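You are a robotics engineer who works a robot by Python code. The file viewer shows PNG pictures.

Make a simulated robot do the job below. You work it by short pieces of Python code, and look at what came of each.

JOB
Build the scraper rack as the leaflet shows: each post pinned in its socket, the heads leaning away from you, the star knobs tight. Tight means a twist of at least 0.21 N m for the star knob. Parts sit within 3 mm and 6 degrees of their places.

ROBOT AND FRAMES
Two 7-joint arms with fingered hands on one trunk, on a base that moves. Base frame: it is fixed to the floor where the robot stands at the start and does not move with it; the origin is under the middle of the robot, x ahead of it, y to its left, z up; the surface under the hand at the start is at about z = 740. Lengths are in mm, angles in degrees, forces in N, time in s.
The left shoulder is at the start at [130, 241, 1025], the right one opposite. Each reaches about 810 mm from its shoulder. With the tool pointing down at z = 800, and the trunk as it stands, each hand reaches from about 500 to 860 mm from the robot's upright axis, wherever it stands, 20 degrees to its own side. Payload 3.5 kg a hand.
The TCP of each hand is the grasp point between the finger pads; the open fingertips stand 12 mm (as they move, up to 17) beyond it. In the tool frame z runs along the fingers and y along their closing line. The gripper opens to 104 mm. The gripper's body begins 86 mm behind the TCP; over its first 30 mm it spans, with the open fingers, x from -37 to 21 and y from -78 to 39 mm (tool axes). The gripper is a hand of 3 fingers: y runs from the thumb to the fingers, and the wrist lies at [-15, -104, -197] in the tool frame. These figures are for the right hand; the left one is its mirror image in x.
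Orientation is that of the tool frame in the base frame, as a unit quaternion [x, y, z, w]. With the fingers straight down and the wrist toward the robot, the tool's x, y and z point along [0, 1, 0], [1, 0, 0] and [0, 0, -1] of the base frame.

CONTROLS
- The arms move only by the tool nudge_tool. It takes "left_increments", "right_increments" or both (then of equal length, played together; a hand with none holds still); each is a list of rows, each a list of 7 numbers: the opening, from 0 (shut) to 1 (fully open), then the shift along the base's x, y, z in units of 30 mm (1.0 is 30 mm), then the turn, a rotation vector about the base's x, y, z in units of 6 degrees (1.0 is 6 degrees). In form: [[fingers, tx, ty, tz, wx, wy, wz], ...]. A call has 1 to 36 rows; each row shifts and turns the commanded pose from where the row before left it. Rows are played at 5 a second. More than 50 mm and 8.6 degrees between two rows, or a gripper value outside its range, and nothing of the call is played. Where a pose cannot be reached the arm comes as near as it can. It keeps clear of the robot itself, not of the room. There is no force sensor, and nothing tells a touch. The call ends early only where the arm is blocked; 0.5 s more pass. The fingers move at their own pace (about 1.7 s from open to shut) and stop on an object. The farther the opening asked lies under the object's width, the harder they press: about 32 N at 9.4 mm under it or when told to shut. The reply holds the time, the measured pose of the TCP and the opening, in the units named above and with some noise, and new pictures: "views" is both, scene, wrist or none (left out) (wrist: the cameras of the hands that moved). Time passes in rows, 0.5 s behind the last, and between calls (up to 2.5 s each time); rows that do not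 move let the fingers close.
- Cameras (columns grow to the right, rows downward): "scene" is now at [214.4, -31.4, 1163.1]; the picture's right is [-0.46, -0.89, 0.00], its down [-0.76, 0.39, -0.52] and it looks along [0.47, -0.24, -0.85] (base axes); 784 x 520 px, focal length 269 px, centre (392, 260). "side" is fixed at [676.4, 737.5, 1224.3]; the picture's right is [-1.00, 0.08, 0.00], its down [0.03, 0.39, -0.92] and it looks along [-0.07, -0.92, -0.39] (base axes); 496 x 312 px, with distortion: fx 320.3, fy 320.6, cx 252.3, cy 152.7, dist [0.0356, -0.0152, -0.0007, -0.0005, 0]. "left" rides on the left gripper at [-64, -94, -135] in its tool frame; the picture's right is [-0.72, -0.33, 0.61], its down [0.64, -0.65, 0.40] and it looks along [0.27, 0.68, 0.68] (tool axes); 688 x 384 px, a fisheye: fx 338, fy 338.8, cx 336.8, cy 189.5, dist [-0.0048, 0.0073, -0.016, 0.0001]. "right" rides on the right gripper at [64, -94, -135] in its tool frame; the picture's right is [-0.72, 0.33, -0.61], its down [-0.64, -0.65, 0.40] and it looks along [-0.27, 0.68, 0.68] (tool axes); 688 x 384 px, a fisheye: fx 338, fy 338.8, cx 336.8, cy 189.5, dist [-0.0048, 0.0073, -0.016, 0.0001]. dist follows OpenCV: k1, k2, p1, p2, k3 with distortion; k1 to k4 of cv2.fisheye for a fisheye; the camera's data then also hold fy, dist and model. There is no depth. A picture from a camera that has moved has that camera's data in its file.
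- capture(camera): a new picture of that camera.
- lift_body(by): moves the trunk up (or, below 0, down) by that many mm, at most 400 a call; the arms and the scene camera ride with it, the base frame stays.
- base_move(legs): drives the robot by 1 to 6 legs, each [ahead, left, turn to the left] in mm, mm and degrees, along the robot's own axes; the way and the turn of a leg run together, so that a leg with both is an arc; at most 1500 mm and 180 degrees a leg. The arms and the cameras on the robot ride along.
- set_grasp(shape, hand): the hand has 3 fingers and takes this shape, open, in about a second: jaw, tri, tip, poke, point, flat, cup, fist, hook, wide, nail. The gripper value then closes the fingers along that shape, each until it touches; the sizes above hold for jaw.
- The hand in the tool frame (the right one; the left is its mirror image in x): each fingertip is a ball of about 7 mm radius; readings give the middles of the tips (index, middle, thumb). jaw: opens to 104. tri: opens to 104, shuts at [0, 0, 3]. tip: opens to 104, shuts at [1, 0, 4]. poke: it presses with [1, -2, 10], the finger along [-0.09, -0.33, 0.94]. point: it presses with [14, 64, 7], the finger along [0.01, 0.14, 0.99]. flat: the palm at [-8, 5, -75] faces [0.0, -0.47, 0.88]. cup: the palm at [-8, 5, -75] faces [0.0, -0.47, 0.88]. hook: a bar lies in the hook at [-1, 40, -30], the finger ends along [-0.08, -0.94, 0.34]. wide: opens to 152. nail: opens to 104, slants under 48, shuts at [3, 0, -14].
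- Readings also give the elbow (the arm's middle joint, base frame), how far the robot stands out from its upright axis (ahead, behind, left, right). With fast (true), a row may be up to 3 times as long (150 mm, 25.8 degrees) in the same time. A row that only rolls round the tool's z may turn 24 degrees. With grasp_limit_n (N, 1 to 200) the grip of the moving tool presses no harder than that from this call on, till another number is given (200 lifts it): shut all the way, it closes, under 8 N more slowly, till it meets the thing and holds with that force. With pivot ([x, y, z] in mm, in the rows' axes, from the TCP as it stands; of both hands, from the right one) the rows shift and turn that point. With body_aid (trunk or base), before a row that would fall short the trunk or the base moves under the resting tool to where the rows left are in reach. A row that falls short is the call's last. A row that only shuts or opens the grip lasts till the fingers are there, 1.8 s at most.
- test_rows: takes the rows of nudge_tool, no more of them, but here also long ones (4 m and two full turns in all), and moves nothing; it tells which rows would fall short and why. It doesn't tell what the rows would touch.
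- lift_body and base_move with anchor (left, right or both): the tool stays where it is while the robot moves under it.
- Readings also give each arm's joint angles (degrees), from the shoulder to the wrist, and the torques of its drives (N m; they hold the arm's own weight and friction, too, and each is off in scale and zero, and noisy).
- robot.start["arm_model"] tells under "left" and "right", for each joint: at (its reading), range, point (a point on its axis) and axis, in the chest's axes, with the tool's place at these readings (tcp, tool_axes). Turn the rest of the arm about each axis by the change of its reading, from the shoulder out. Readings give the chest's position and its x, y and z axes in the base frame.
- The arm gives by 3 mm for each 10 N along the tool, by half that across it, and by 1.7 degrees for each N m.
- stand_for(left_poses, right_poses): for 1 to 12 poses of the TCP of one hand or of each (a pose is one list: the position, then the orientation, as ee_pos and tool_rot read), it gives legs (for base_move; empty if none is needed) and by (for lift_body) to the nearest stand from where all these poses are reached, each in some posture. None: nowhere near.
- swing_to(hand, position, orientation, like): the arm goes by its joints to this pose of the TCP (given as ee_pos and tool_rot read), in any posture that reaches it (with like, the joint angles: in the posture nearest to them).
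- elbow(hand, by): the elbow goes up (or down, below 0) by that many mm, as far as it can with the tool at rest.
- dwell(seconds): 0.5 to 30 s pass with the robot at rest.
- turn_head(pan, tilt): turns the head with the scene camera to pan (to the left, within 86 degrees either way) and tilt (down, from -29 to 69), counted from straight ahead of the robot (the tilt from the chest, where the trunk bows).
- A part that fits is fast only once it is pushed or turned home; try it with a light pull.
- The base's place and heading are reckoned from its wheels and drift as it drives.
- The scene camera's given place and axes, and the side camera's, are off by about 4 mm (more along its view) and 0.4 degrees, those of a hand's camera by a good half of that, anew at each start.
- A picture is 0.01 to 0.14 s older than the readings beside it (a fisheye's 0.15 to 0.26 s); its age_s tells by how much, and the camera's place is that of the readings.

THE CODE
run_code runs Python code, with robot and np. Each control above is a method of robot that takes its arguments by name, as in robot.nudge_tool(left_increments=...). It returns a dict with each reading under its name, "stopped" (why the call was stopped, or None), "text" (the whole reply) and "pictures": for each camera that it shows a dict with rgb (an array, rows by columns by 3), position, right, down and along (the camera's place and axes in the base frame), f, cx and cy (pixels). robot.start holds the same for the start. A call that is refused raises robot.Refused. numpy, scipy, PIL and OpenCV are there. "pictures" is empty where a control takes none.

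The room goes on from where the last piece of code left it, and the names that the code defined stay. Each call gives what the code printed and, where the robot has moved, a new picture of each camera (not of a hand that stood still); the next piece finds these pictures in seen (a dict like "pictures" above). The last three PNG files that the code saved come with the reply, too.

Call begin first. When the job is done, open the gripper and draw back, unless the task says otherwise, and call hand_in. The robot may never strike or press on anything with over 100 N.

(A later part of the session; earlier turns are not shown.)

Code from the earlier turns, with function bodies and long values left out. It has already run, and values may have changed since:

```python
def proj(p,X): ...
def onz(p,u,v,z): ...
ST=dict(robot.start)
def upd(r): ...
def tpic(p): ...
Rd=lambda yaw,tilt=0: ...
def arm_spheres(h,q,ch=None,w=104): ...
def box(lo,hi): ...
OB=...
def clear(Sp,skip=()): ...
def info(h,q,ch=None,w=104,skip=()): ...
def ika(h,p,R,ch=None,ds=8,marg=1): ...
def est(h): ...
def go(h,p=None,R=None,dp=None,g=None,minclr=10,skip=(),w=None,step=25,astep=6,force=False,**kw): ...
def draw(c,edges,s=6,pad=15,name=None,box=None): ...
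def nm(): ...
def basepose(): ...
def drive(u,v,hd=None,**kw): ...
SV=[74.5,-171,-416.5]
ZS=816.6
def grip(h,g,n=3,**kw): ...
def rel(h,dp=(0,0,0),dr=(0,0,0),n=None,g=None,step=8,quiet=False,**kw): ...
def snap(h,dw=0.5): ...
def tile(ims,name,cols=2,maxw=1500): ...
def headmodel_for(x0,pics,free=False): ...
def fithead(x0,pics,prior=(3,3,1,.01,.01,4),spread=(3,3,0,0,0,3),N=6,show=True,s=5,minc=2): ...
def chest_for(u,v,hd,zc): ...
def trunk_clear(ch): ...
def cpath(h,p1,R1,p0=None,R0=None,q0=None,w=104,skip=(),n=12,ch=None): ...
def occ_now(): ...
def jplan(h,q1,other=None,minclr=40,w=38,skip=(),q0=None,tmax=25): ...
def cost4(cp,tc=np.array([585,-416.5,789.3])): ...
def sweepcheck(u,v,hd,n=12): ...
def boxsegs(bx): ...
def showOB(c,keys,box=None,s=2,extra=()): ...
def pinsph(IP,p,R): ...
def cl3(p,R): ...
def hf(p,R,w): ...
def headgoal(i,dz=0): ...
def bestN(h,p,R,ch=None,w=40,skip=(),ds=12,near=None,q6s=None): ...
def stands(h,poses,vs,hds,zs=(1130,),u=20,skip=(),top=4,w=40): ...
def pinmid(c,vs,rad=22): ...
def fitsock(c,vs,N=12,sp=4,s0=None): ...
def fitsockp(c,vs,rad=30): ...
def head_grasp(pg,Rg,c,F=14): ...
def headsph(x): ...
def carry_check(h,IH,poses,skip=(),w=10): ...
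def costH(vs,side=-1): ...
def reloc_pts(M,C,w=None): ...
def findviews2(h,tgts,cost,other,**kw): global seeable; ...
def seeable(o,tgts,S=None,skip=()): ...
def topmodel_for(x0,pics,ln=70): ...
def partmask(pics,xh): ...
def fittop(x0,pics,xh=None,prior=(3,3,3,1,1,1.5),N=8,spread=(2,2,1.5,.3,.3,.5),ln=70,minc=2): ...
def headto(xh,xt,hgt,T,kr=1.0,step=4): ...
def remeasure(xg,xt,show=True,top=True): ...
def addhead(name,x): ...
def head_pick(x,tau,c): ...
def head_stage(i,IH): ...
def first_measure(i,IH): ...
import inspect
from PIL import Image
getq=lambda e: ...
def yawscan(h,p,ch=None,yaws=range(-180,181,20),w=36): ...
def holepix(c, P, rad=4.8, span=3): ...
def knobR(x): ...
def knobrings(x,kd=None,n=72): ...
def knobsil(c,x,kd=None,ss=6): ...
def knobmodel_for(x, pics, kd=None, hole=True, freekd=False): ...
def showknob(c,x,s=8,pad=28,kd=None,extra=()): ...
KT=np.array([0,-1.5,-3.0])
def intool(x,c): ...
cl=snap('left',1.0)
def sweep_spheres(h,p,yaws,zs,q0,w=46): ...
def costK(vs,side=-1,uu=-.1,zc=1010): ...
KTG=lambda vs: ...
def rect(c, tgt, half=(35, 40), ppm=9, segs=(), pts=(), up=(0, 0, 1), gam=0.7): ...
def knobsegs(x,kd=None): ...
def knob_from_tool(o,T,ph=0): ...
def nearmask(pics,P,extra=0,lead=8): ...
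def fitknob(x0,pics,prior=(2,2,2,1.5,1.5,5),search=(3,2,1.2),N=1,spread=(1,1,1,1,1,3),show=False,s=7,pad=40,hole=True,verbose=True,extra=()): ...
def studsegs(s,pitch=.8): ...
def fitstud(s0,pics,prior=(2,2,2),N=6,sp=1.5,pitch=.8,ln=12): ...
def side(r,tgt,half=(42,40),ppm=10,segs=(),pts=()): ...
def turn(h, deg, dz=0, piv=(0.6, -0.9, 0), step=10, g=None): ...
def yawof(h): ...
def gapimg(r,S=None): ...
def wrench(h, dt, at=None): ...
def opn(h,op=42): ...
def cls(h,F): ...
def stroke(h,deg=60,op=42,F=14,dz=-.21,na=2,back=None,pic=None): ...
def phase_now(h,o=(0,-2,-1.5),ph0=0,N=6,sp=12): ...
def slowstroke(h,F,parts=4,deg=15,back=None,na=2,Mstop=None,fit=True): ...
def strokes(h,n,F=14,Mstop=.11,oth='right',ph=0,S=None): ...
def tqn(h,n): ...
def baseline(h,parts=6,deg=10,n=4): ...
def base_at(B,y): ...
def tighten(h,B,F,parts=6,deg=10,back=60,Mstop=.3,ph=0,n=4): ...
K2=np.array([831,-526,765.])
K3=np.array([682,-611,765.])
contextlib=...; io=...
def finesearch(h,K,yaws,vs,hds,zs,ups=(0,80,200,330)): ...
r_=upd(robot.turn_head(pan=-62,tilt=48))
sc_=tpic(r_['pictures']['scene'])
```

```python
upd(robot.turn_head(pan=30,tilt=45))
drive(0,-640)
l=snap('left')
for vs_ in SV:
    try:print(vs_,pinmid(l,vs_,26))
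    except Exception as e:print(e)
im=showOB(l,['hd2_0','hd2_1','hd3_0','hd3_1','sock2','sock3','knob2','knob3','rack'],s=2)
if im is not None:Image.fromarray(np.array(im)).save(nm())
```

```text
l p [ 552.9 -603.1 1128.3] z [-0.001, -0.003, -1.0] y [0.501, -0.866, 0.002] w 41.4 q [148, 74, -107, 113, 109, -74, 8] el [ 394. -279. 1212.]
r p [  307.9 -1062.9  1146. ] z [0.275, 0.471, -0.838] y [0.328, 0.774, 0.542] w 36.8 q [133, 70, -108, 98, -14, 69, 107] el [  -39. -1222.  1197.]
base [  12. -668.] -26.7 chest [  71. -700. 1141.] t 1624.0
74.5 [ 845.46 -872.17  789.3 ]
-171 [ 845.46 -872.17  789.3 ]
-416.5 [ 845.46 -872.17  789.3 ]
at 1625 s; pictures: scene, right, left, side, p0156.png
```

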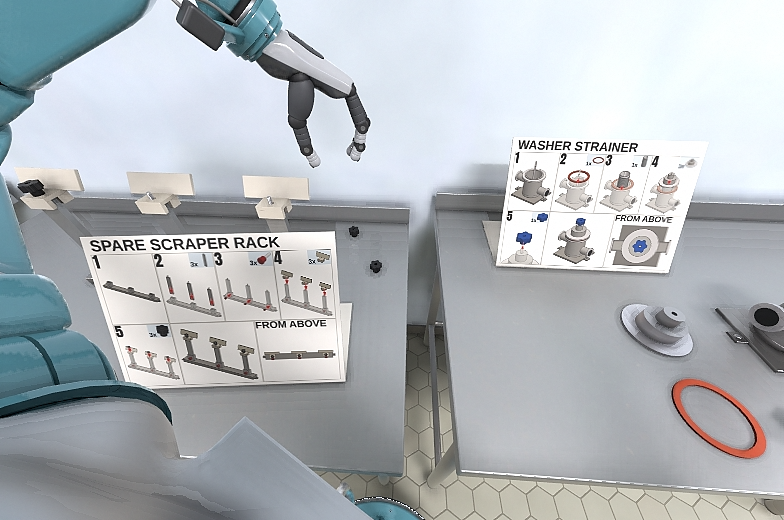

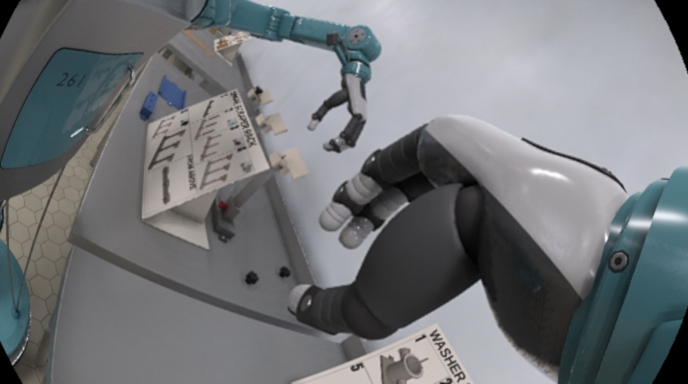

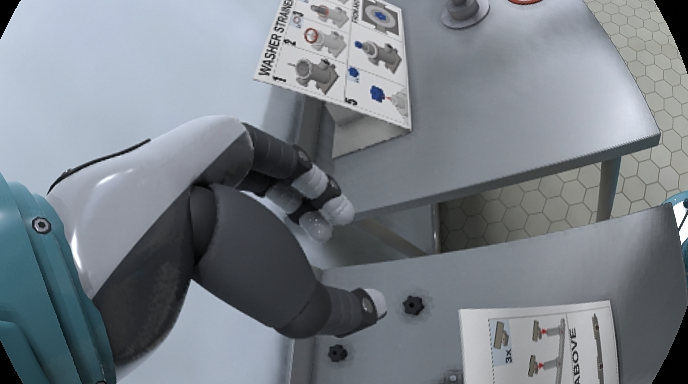

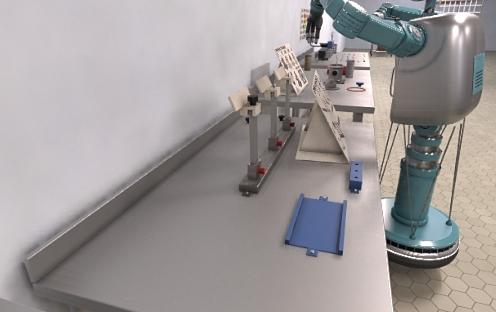

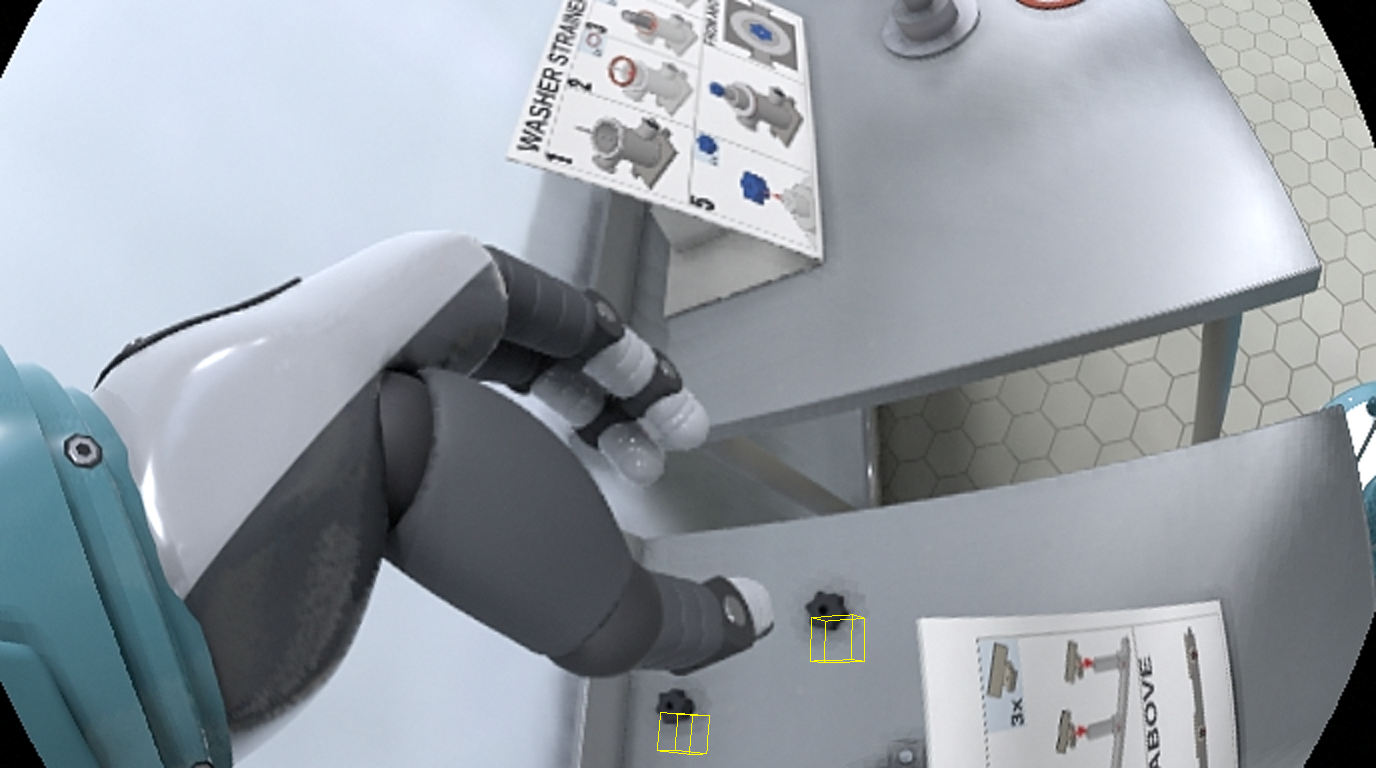

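```python
go('left',[600,-590,1125],Rd(0),minclr=30)
go('left',[620,-600,1120],Rd(50),minclr=30)
l=snap('left')
im=showOB(l,['hd2_0','hd2_1','hd3_0','hd3_1','sock2','sock3','knob2','knob3','rack','leaf'],s=2)
```

```text
l at [ 599.  -590.3 1127.4] err [-1.  -0.3  2.4] [-0.2 -0.  -0.1] w 41.4 q [148, 63, -110, 115, 83, -92, 73] clr (111.7, 'leaf', 14)
l at [ 622.  -598.4 1119.5] err [ 2.   1.6 -0.5] [0.1 0.2 0.1] w 41.4 q [146, 42, -119, 96, 90, -110, 117] clr (118.6, 'hd3_1', 7)
at 1631 s; pictures: scene, left, side
```

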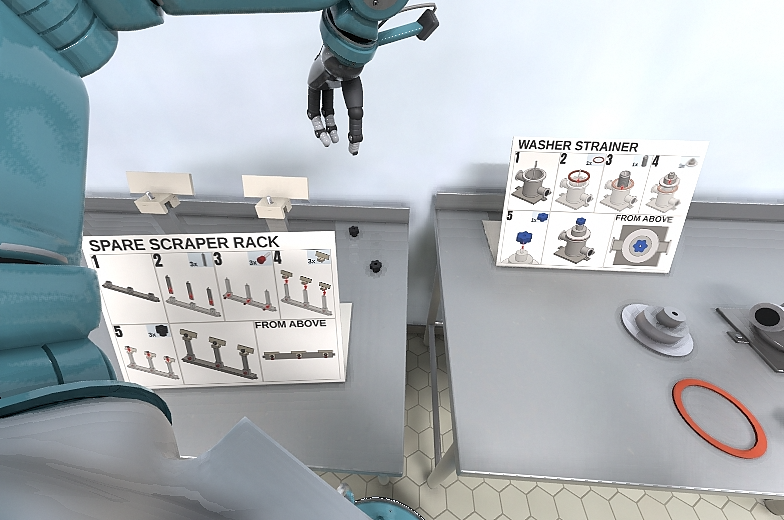

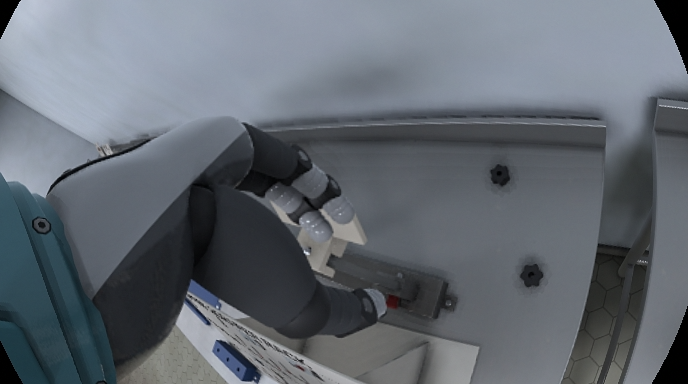

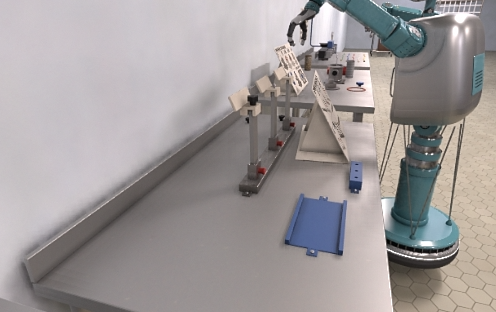

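```python
go('left',[600,-345,1125],Rd(0),minclr=30)
l=snap('left');m3=pinmid(l,-436,30);print(m3)
s3,im3=fitsock(l,-416.5,sp=2,s0=[m3[0]+25.3,m3[1],ZS]);print(s3)
xh=fithead([s3[0]+2,s3[1],994.5,0,4,0],[l],prior=(4,4,1,1,2,2),N=8,spread=(2,2,0,0,0,1),show=False)
r=snap('right');print(pinmid(r,-436,20))
tile([im3,draw(l,headmodel_for(xh,[l])(xh,0),s=5,pad=8),l['rgb']],nm())
```

```text
l at [ 598.6 -346.3 1126.1] err [-1.4 -1.3  1.1] [ 0.1 -0.2 -0.2] w 41.4 q [156, 97, -100, 108, 75, -104, 29] clr (83.0, 'hd3_1', 0)
[ 599.46 -440.47  789.3 ]
[(255, [8.8, -22.8, 0.1]), (255, [8.8, -22.8, 0.1]), (255, [8.8, -22.8, 0.1]), (255, [8.8, -22.8, 0.1]), (255, [8.8, -22.8, 0.1])]
[ 623.78 -439.3   816.73]
[1276, 1276, 1276, 1276, 1276, 1276, 1275, 1048]
fit [ 625.35 -440.1   996.45   -0.37    6.59   -1.25] sd [0.08 0.06 0.14 0.16 0.16 0.11] n 217 med 0.28
[ 598.57 -441.56  789.3 ]
at 1635 s; pictures: scene, left, side, p0157.png
```

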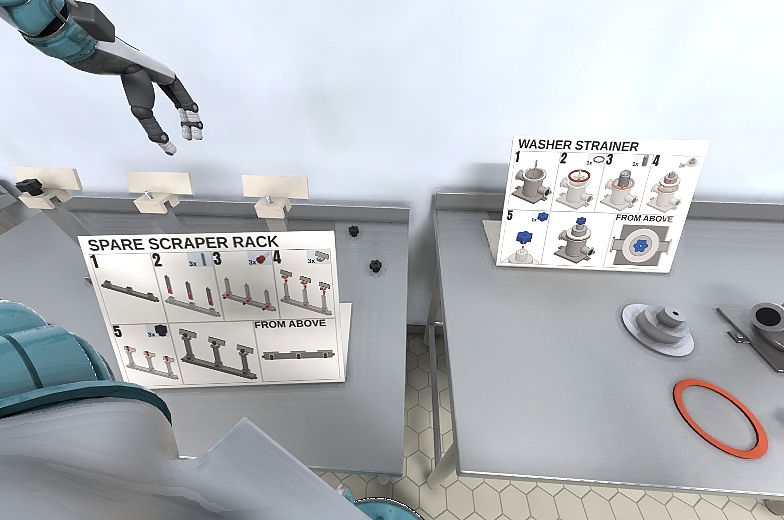

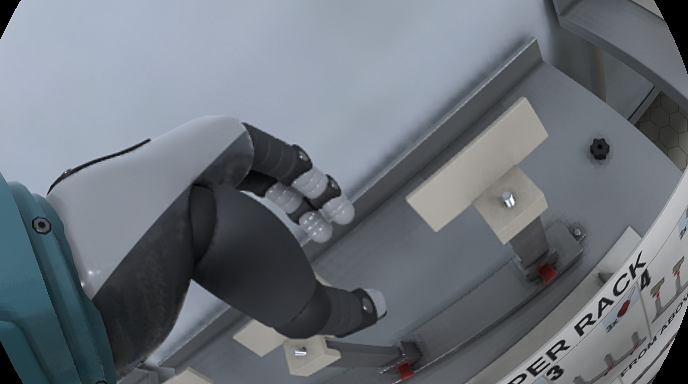

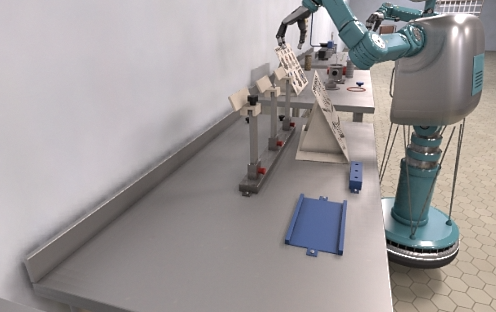

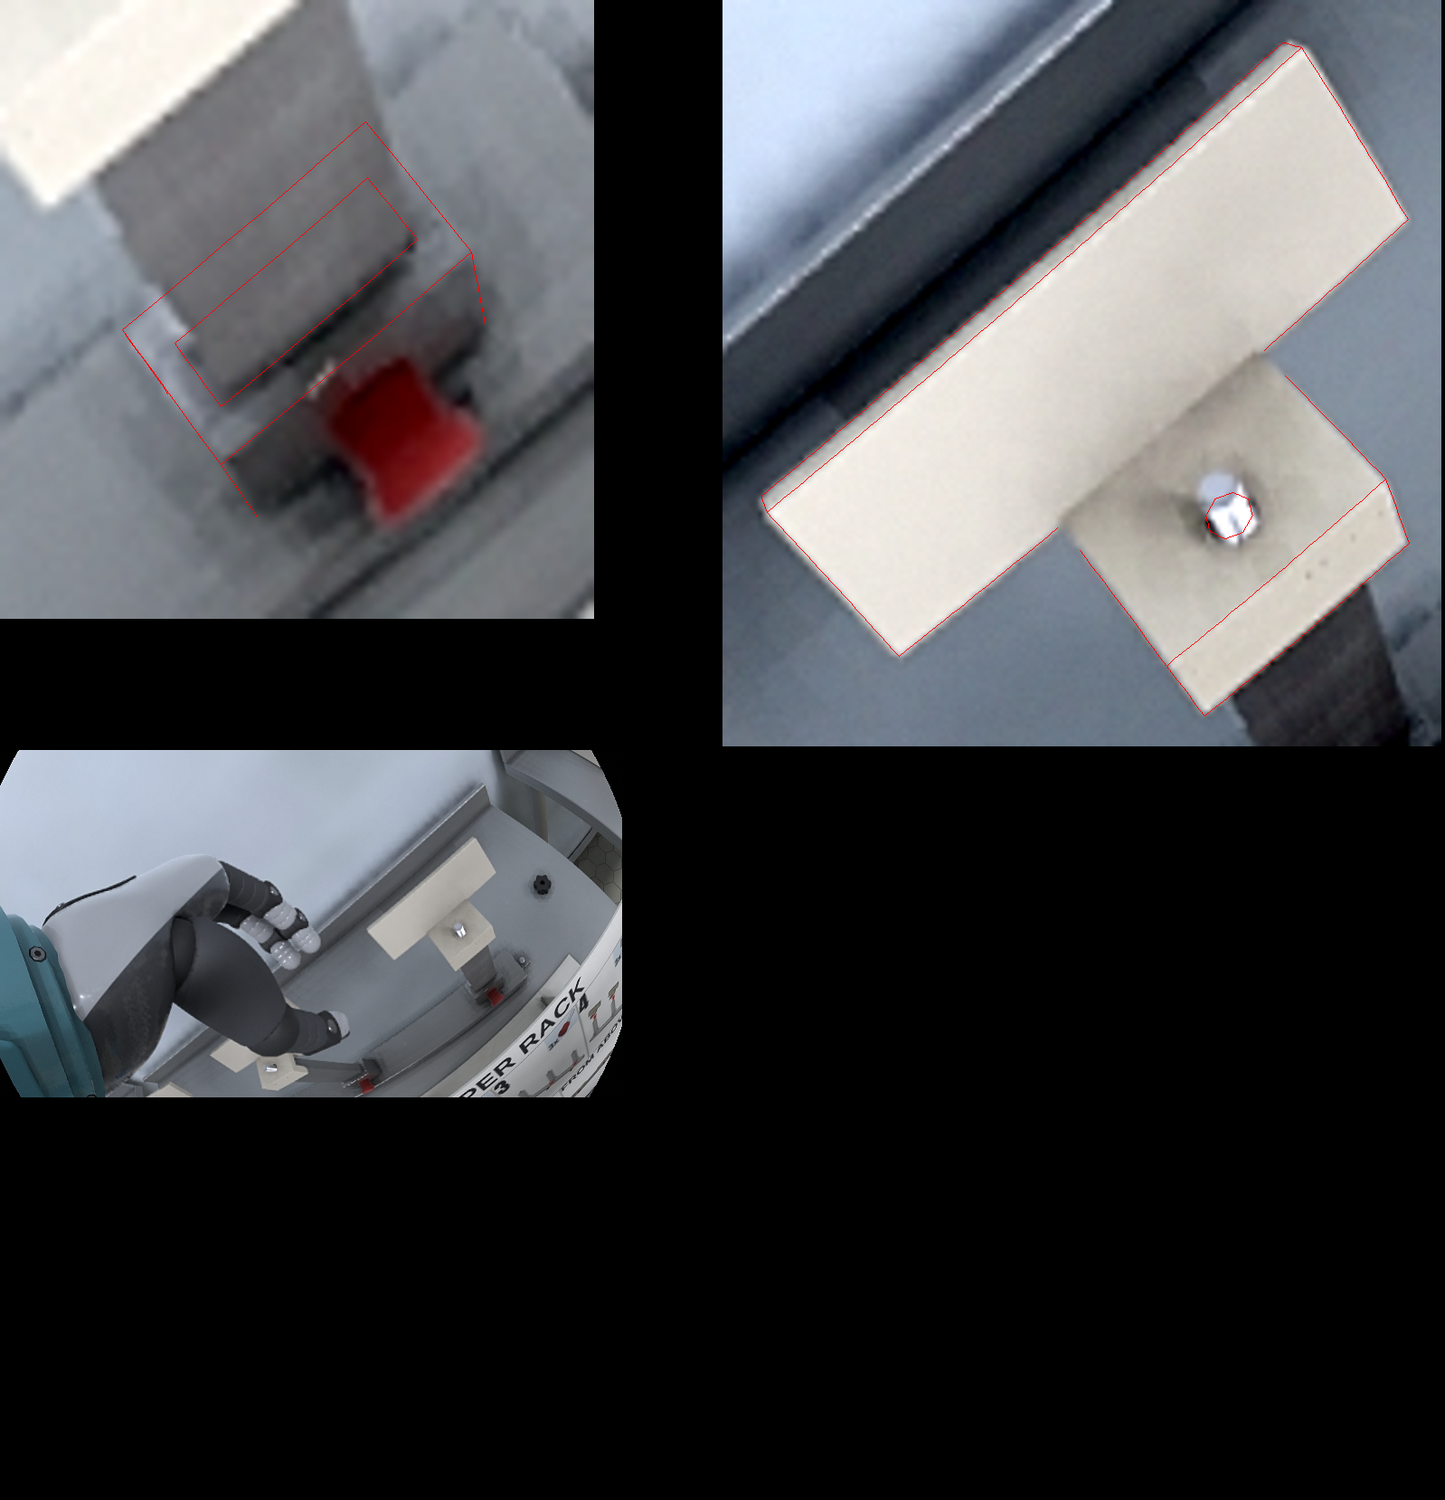

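```python
m2=pinmid(l,-194,26);print(m2)
f,fp=reloc_pts([s3[:2],[m2[0]+25.15,m2[1]]],[[615,-416.5],[615,-171]],[3,1]);print(basepose())
l=fp(l)
go('left',[620,-560,1125],Rd(45),minclr=30)
l=snap('left')
def findknob(c,K,rad=22):
    uv=proj(c,[K])[0];g=c['rgb'].astype(float).mean(2);yy,xx=np.mgrid[:g.shape[0],:g.shape[1]];nb=np.hypot(xx-uv[0],yy-uv[1])<rad
    w_=nb&(g<.55*np.median(g[nb]));return onz(c,xx[w_].mean(),yy[w_].mean(),759)
XKs={};ims=[]
for nme,K in(('k2',K2),('k3',K3)):
    P=findknob(l,K-[0,0,6]);x=fitknob(np.r_[P[:2],767.5,0,0,0],[l],prior=(3,3,.1,.01,.01,30),N=14,spread=(.7,.7,0,0,0,20),search=(2,1.5,1.2));XKs[nme]=x;print(nme,x[5]%60);ims.append(showknob(l,x,s=12,pad=22))
tile(ims,nm())
```

```text
[ 600.24 -194.24  789.3 ]
shift [  9.18 -22.91] yaw -0.38 res [[0.0, 0.1], [0.0, -0.3]]
(np.float64(4.609029876014801), np.float64(-649.7457603927543), np.float64(-26.349352850815833))
l at [ 619.7 -561.4 1125.3] err [-0.3 -1.4  0.3] [-0.  -0.3  0. ] w 41.4 q [145, 47, -113, 98, 85, -112, 110] clr (86.3, 'hd3_1', 0)
knob [ 829.78 -526.92  767.52    0.      0.     19.9 ] [750, 742, 742, 734, 734]
k2 19.90263615583852
knob [ 681.25 -611.79  767.53    0.      0.    -13.25] [711, 711, 711, 711, 706]
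k3 46.75214901115318
at 1638 s; pictures: scene, left, side, p0158.png
```

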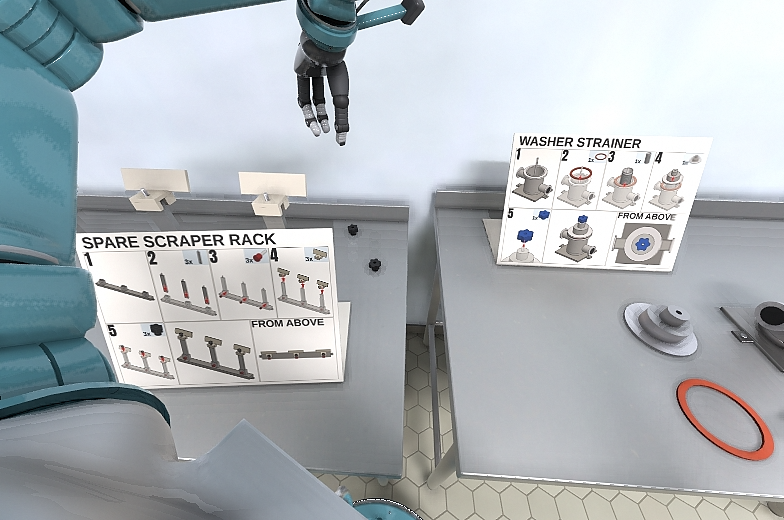

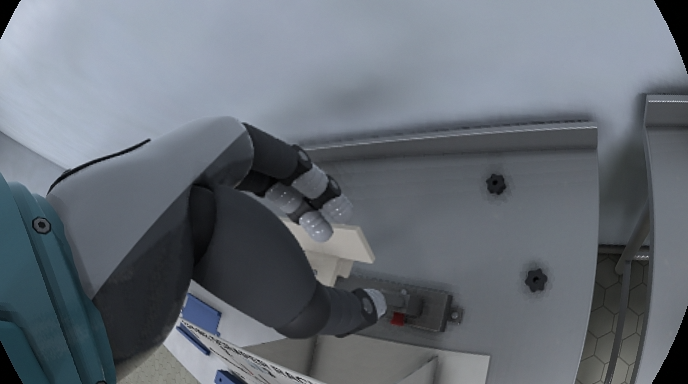

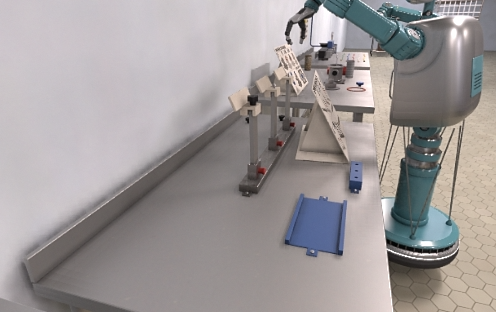

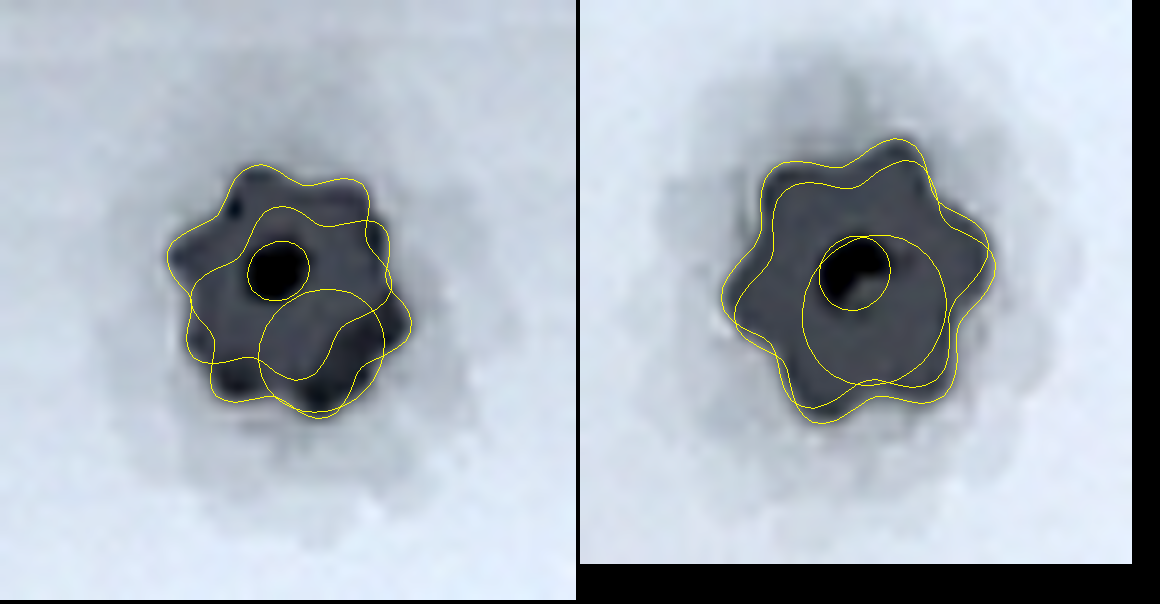

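```python
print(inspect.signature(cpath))
def pathtest(h,st,way,qs,w=46,skip=('knob','table')):
    ch=chest_for(*st);p0,R0=way[0];p0=np.array(p0,float)
    S=ika(h,p0,R0,ch,10);S=[q for q in S if q[5]<0 and q[1]<98]
    if not S:return None
    q=min(S,key=lambda q:np.abs(q-qs).sum());worst=(1e9,);mm=1e9;err=0;Q=[q.round().astype(int).tolist()]
    for p,R in way[1:]:
        c=cpath(h,np.array(p,float),R,p0,R0,q,w,skip,ch=ch);q=c['q'];p0,R0=np.array(p,float),R
        worst=min(worst,c['clr'],key=lambda t:t[0]);mm=min(mm,c['m']);err=max(err,c['err'])
    return dict(st=st,clr=worst,arm=clear(arm_spheres(h,q,ch,w)[29:],skip),m=mm,err=err,q0=Q[0],q=q.round().astype(int).tolist(),tc=round(trunk_clear(ch)))
qs=np.array(ST['left_joint angles'])
for nme,y in(('k3',76.8),('k2',49.9)):
    K=XKs[nme][:3];way=[([660,-680,1090],Rd(45)),([K[0]-5,K[1]-25,950],Rd(y)),(K+[0,0,60],Rd(y)),(K-[0,0,4],Rd(y))];res=[]
    for v in range(-1060,-840,40):
        for hd in range(-50,1,10):
            for z in(1135,1090,1060):
                if nme=='k3' and z<1135:continue
                t=pathtest('left',(18,v,hd,z),way,qs)
                if t and t['err']<1:res.append(t)
    res.sort(key=lambda t:-(min(t['m'],20)*1.5+min(t['arm'][0],60)*.5+min(t['clr'][0],40)*.5))
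    print(nme)
    for t in res[:6]:print(t)
```

```text
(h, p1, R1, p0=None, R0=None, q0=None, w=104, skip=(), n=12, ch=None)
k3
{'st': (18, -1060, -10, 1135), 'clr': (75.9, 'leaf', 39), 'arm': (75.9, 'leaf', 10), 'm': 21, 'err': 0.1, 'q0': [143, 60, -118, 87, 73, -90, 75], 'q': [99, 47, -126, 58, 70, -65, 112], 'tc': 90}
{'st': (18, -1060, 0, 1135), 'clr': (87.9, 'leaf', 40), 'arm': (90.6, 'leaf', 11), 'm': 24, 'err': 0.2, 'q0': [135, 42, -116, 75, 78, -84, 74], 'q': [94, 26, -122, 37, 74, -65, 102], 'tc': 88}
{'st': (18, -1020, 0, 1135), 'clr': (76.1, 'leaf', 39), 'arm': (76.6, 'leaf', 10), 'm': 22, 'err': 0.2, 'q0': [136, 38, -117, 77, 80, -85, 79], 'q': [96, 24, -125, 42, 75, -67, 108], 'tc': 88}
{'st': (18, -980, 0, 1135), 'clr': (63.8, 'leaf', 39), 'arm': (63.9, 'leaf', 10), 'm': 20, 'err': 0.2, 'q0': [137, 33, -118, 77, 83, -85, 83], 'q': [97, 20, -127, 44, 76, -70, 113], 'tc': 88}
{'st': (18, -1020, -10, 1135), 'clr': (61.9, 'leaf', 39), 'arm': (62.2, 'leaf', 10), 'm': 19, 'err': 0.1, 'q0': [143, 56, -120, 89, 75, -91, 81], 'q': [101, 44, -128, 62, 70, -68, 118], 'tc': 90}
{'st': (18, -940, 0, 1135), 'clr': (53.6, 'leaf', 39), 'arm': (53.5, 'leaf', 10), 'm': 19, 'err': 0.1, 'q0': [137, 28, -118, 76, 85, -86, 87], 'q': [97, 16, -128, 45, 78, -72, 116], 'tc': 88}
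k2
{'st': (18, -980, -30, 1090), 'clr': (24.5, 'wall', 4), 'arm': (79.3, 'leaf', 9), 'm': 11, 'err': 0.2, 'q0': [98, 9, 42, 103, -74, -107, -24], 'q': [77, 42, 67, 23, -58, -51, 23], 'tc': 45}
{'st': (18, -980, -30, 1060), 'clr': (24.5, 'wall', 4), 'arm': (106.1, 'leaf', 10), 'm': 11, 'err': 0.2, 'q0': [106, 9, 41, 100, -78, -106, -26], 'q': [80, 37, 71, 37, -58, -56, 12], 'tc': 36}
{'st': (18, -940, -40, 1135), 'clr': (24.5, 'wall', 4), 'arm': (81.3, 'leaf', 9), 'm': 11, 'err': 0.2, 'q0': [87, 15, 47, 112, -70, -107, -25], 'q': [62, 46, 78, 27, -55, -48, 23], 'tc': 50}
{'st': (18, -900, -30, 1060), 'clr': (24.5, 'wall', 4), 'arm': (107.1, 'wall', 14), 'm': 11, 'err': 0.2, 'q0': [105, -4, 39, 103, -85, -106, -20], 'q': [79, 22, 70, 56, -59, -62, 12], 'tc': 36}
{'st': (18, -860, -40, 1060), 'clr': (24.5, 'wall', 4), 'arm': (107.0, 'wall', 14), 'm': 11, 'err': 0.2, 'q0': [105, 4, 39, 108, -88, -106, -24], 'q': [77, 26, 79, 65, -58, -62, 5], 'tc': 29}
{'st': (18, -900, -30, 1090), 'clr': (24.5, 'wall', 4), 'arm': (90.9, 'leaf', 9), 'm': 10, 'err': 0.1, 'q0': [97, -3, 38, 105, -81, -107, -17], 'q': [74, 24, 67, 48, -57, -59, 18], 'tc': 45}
at 1638 s; pictures: none, as the robot has not moved
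```

```python
go('left',[590,-380,1130],Rd(0),minclr=30) if False else None
print(sweepcheck(12,-1030,-4,n=30))
OB['knob2']=box(XKs['k2'][:3]-[17,17,27],XKs['k2'][:3]+[17,17,0]);OB['knob3']=box(XKs['k3'][:3]-[17,17,27],XKs['k3'][:3]+[17,17,0])
print(est('left')[0])
```

```text
{'left': (100.1, 'hd3_1', 7), 'right': (218.4, 'partsR', 29), 'trunk': 68.2}
[ 619.59 -561.3  1125.1 ]
at 1638 s; pictures: none, as the robot has not moved
```

```python
drive(12,-1030,-4)
go('left',[640,-640,1090],Rd(45),minclr=40)
l=snap('left');M_=[];C_=[]
for nme in('k2','k3'):
    K=XKs[nme];P=findknob(l,K[:3]-[0,0,8],30);P=findknob(l,P,22);x=fitknob(np.r_[P[:2],767.5,0,0,K[5]],[l],prior=(3,3,.1,.01,.01,5),N=5,spread=(1,1,0,0,0,2),search=(2,1.5,1.2));M_.append(x[:2]);C_.append(K[:2])
print(M_,C_,pinmid(l,-416.5,25))
showOB(l,['hd3_0','hd3_1','sock3','knob2','knob3','rack','leaf','leafR','tableR'],s=2)
```

```text
l p [ 548.4 -717.3 1125.1] z [0.006, 0.002, -1.0] y [0.383, 0.924, 0.004] w 41.4 q [145, 47, -112, 99, 85, -112, 109] el [ 301. -609. 1274.]
r p [  441.3 -1282.6  1145. ] z [0.069, 0.542, -0.837] y [-0.0, 0.839, 0.543] w 36.8 q [132, 70, -105, 98, -15, 70, 109] el [  184. -1563.  1188.]
base [   10. -1038.] -3.6 chest [   86. -1041.  1131.] t 1641.2
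l at [ 641.1 -638.9 1090.7] err [1.1 1.1 0.7] [ 0.3 -0.1  0.1] w 41.4 q [137, 52, -115, 82, 74, -88, 73] clr (132.1, 'hd3_1', 8)
knob [ 825.14 -523.08  767.51   -0.     -0.     20.48] [663, 663, 663, 663, 663]
knob [ 677.44 -609.75  767.55   -0.      0.    -12.41] [695, 695, 695, 695, 695]
[array([ 825.14, -523.08]), array([ 677.44, -609.75])] [array([ 829.78, -526.92]), array([ 681.25, -611.79])] [ 807.63 -321.67  789.3 ]
at 1644 s; pictures: scene, right, left, side
```

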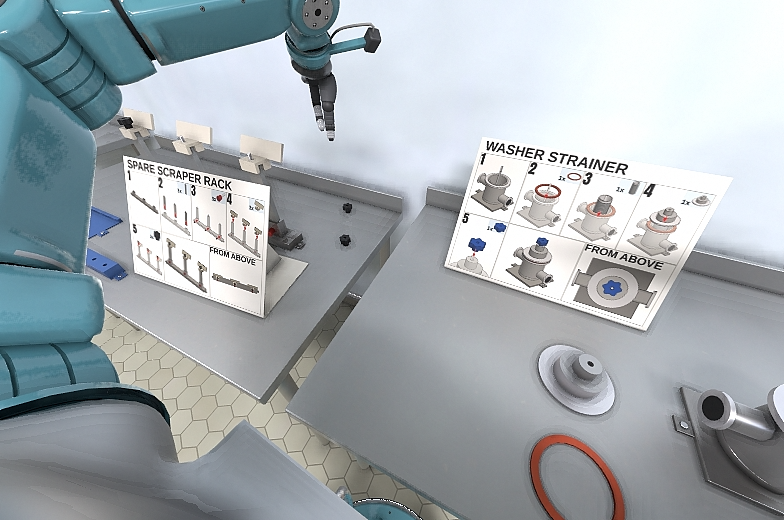

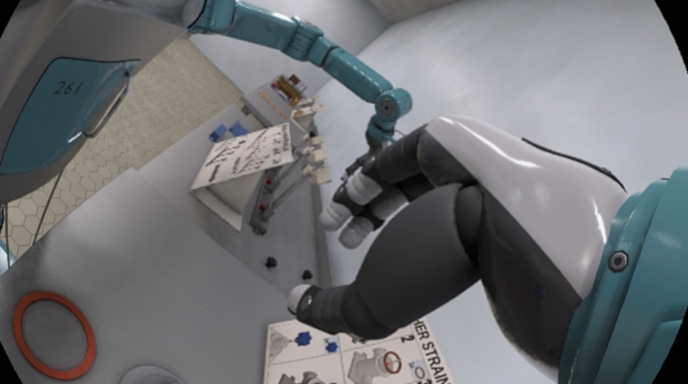

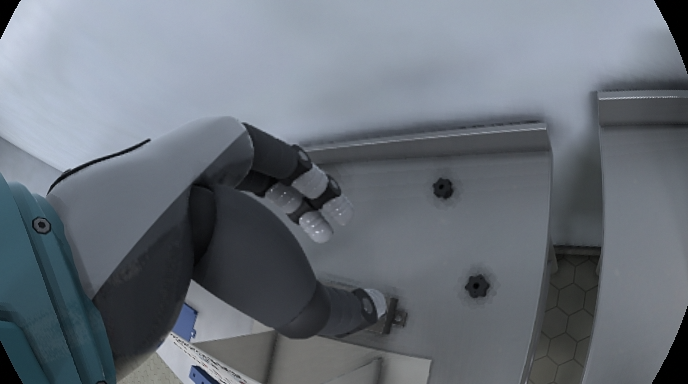

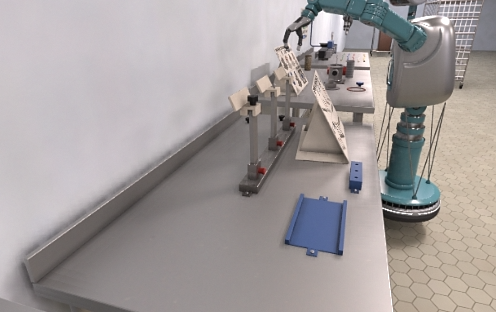

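```python
f,fp=reloc_pts(M_,C_)
def knob_approach(h,K,yaw,via=()):
    grip(h,46/104,n=2)
    for p,R in via:go(h,p,R,minclr=20)
    go(h,K[:3]+[0,0,70],Rd(yaw),minclr=15);c0=snap(h)
    x=fitknob(K,[c0],prior=(3,3,.3,.01,.01,3),N=5,spread=(1.5,1.5,0,0,0,2))
    go(h,x[:3]+[0,0,24],Rd(yaw),minclr=3,step=8);c=snap(h)
    x=fitknob(x,[c],prior=(2,2,.3,.01,.01,3),N=4,spread=(1,1,0,0,0,2));o,_,ph=intool(x,c);print(o,ph)
    p,R=c['T'];rel(h,x[:3]-R@KT+[0,0,22]-p,[0,0,-ph],n=2)
    rel(h,[0,0,-22],step=4);c=snap(h)
    x=fitknob(x,[c],prior=(2,2,.5,.01,.01,3),N=4,spread=(1,1,0,0,0,2),show=True);print(intool(x,c),c['tips'])
    return x,c
K=XKs['k3'];x,c=knob_approach('left',K,76.8,via=[([K[0]-5,K[1]-25,950],Rd(76.8))])
```

```text
shift [-4.22  2.94] yaw 0.66 res [[0.1, 0.0], [-0.1, -0.0]]
l width 44.4 tips [[-9.1, 29.5, 3.7], [8.1, 30.0, 3.7], [0.5, -31.3, 3.4]] None
l at [ 674.4 -637.8  948.3] err [-1.8 -1.  -1.7] [-0.2  0.2 -0.1] w 44.4 q [118, 39, -120, 65, 74, -88, 105] clr (92.2, 'hd3_1', 11)
l at [ 681.9 -611.8  837. ] err [ 0.7  0.  -0.5] [-0.5 -0.3 -0.2] w 44.4 q [105, 38, -121, 57, 71, -75, 108] clr (59.9, 'knob3', 0)
knob [ 682.34 -612.7   768.48   -0.     -0.    -13.46] [579, 578, 578, 577, 577]
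l at [ 682.9 -613.   793.2] err [ 0.5 -0.3  0.7] [ 0.1 -0.1 -0.2] w 44.4 q [98, 35, -120, 51, 70, -72, 108] clr (16.1, 'knob3', 0)
knob [ 682.67 -613.73  768.31    0.     -0.    -13.63] [438, 438, 438, 438]
[ 0.49 -0.13 24.91] 0.22706852642792796
l at [ 683.2 -611.5  787.5] w 44.4 tq [14.58, 0.52, 3.18, -0.96, -0.57, 0.0, 0.06]
l at [ 682.9 -612.   766.7] w 44.4 tq [14.27, -0.35, 2.97, -1.83, -0.6, -0.12, 0.1]
knob [ 682.65 -613.46  767.66    0.     -0.    -13.67] [377, 376, 376, 185]
(array([ 0.28, -1.05, -1.41]), array([ 0.13, -0.08]), np.float64(0.22590447176452244)) [[ -9.1  29.5   3.7]
 [  8.1  30.    3.7]
 [  0.5 -31.3   3.4]]
at 1653 s; pictures: scene, left, side, p0159.png
```

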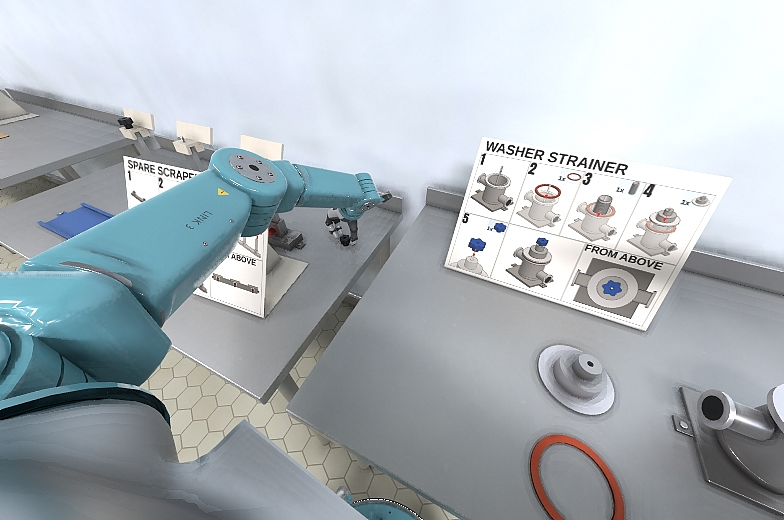

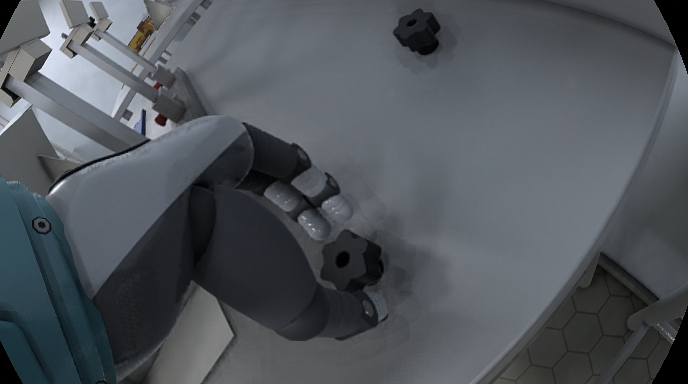

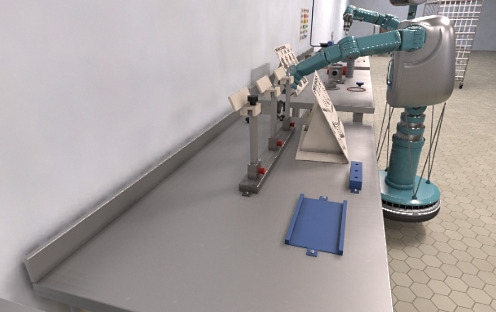

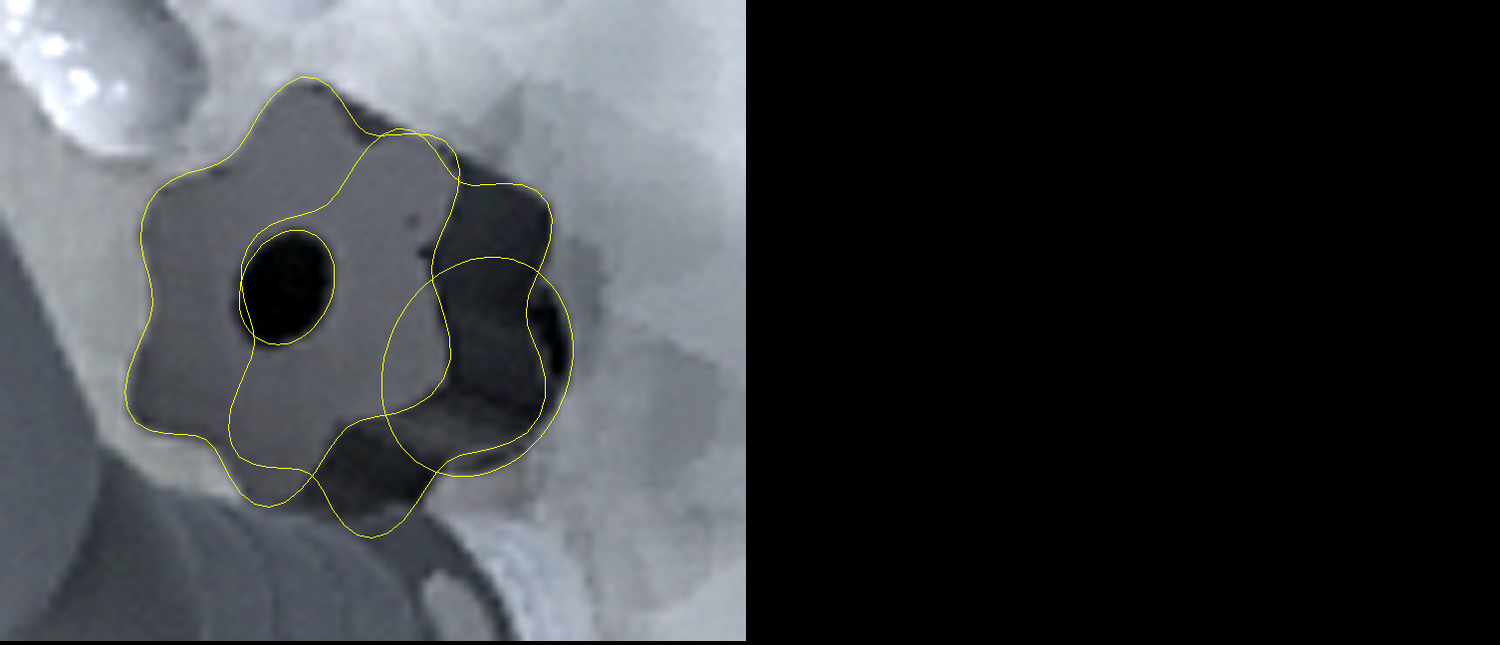

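```python
def knob_close(h,x,c,oz=-2.2):
    o,_,ph=intool(x,c);R=c['T'][1]
    rel(h,R@[o[0]-KT[0],o[1]-KT[1],o[2]-oz],n=1)
    grip(h,38/104,n=2)
    grip(h,0,n=3,grasp_limit_n=14);cg=snap(h,1.0)
    xg=fitknob(x,[cg],prior=(2,2,1,1.5,1.5,5),N=3);print(intool(xg,cg),cg['tips'],cg['w'])
    assert cg['w']>17
    rel(h,[0,0,24],step=4);cl=snap(h,1.0)
    xl=fitknob(xg+[0,0,24,0,0,0],[cl],prior=(2,2,1,1.5,1.5,5),N=3);print(intool(xl,cl),cl['tips'],cl['w'])
    tile([showknob(cg,xg,s=7,pad=45),showknob(cl,xl,s=7,pad=45)],nm());return intool(xl,cl)
IT=knob_close('left',x,c)
```

```text
l at [ 682.  -610.4  766.9] w 44.4 tq [14.23, 0.78, 2.91, -1.63, -0.6, 0.0, 0.1]
l width 38.6 tips [[-8.3, 26.0, 3.9], [9.3, 25.0, 4.8], [0.4, -27.5, 3.1]] None
l width 24.6 tips [[-7.5, 18.2, 3.8], [9.0, 18.7, 5.3], [0.2, -20.9, 2.9]] None
knob [ 682.42 -612.42  768.76    2.33    0.96  -15.96] [282, 248, 148]
(array([-0.17, -1.32, -2.43]), array([1.58, 1.95]), np.float64(2.495039222451936)) [[ -7.5  18.2   3.8]
 [  9.   18.7   5.3]
 [  0.2 -20.9   2.9]] 24.6
l at [ 681.9 -609.7  789.7] w 24.6 tq [14.98, 0.19, 3.28, -1.22, -0.53, -0.23, 0.01]
knob [ 682.13 -612.19  792.55    3.43    2.27  -15.97] [385, 378, 369]
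(array([-0.42, -1.68, -2.66]), array([3.07, 2.71]), np.float64(2.4729479521865585)) [[ -7.5  18.2   3.8]
 [  9.   18.7   5.3]
 [  0.2 -20.9   2.9]] 24.6
at 1660 s; pictures: scene, left, side, p0160.png
```

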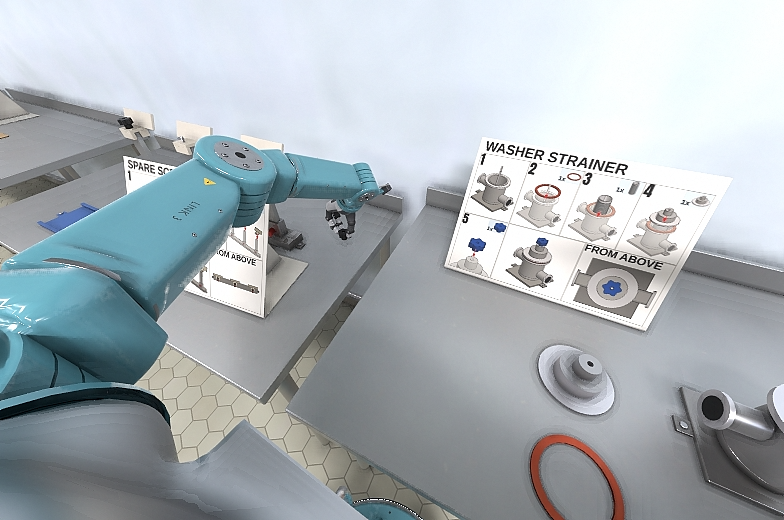

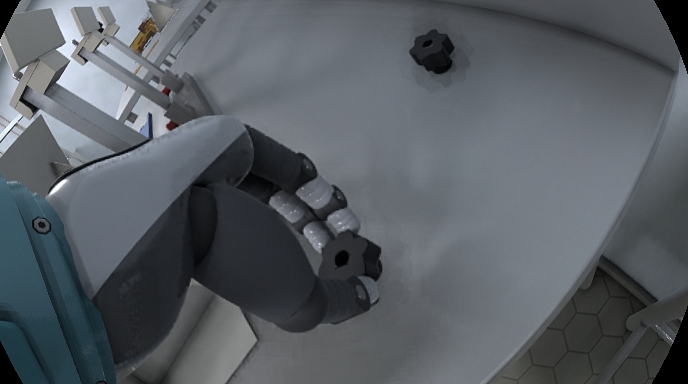

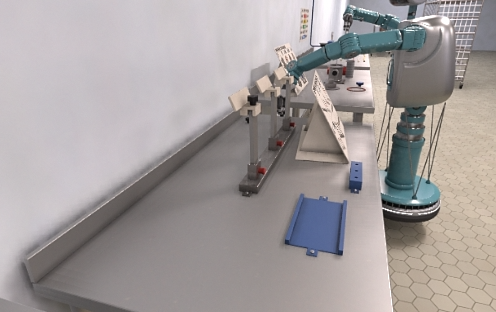

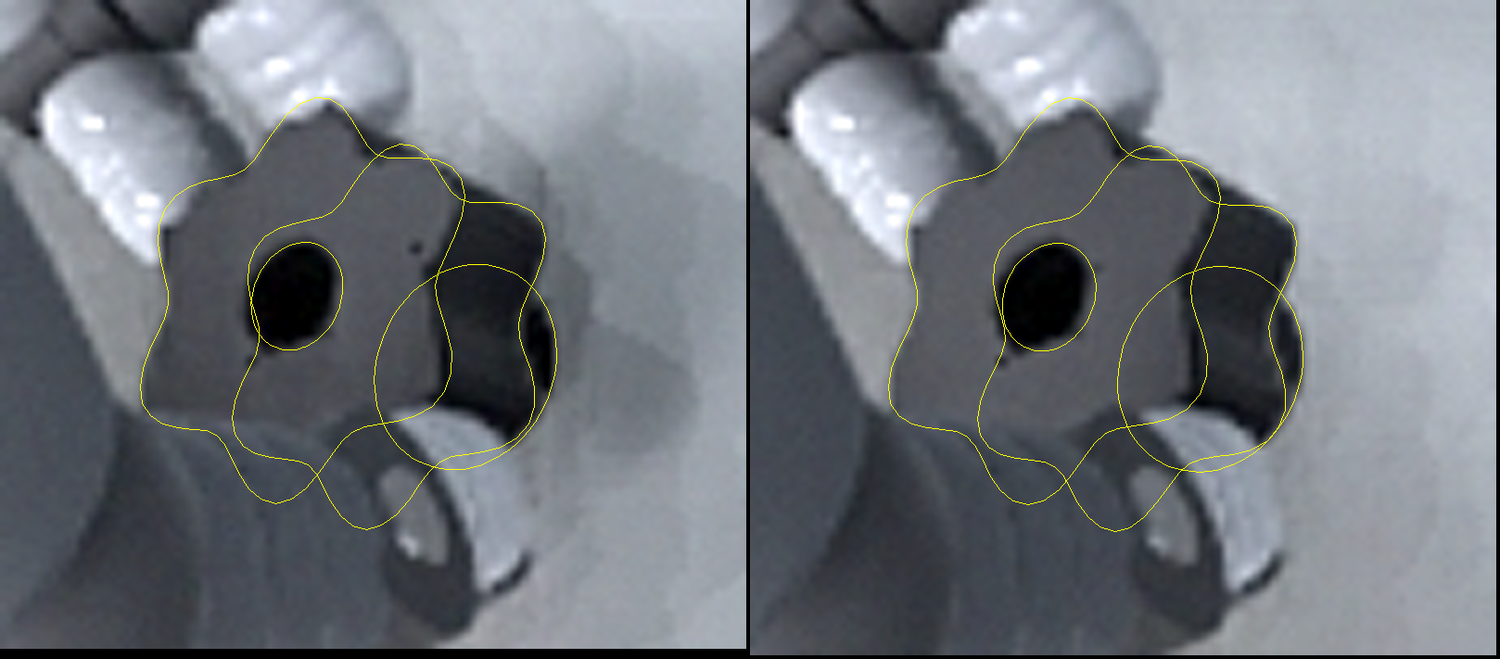

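```python
del OB['knob3']
go('left',[676,-637,950],Rd(76.8),minclr=10,step=15)
go('left',[630,-670,1090],Rd(45),minclr=40,step=20,astep=4)
go('left',[570,-680,1140],Rd(10),minclr=40,step=20,astep=4)
print(basepose(),sweepcheck(8,-85,-26,n=40))
```

```text
l at [ 675.9 -637.1  950.2] err [-0.1 -0.1  0.2] [0.2 0.3 0.3] w 23.9 q [117, 38, -119, 64, 74, -89, 105] clr (51.7, 'table', 7)
l at [ 629.6 -667.5 1088.6] err [-0.4  2.5 -1.4] [-0.1  0.1 -0.3] w 24.0 q [137, 52, -113, 88, 74, -91, 79] clr (100.7, 'hd3_1', 11)
l at [ 570.9 -681.8 1140.3] err [ 0.9 -1.8  0.3] [-0.1 -0.5 -0. ] w 25.1 q [144, 66, -105, 100, 84, -85, 46] clr (147.2, 'leaf', 7)
(np.float64(8.945414531154707), np.float64(-1032.0552435322286), np.float64(-4.309870145654379)) {'left': (101.2, 'hd1_1', 7), 'right': (131.7, 'leaf', 14), 'trunk': 70.8}
at 1667 s; pictures: scene, left, side
```

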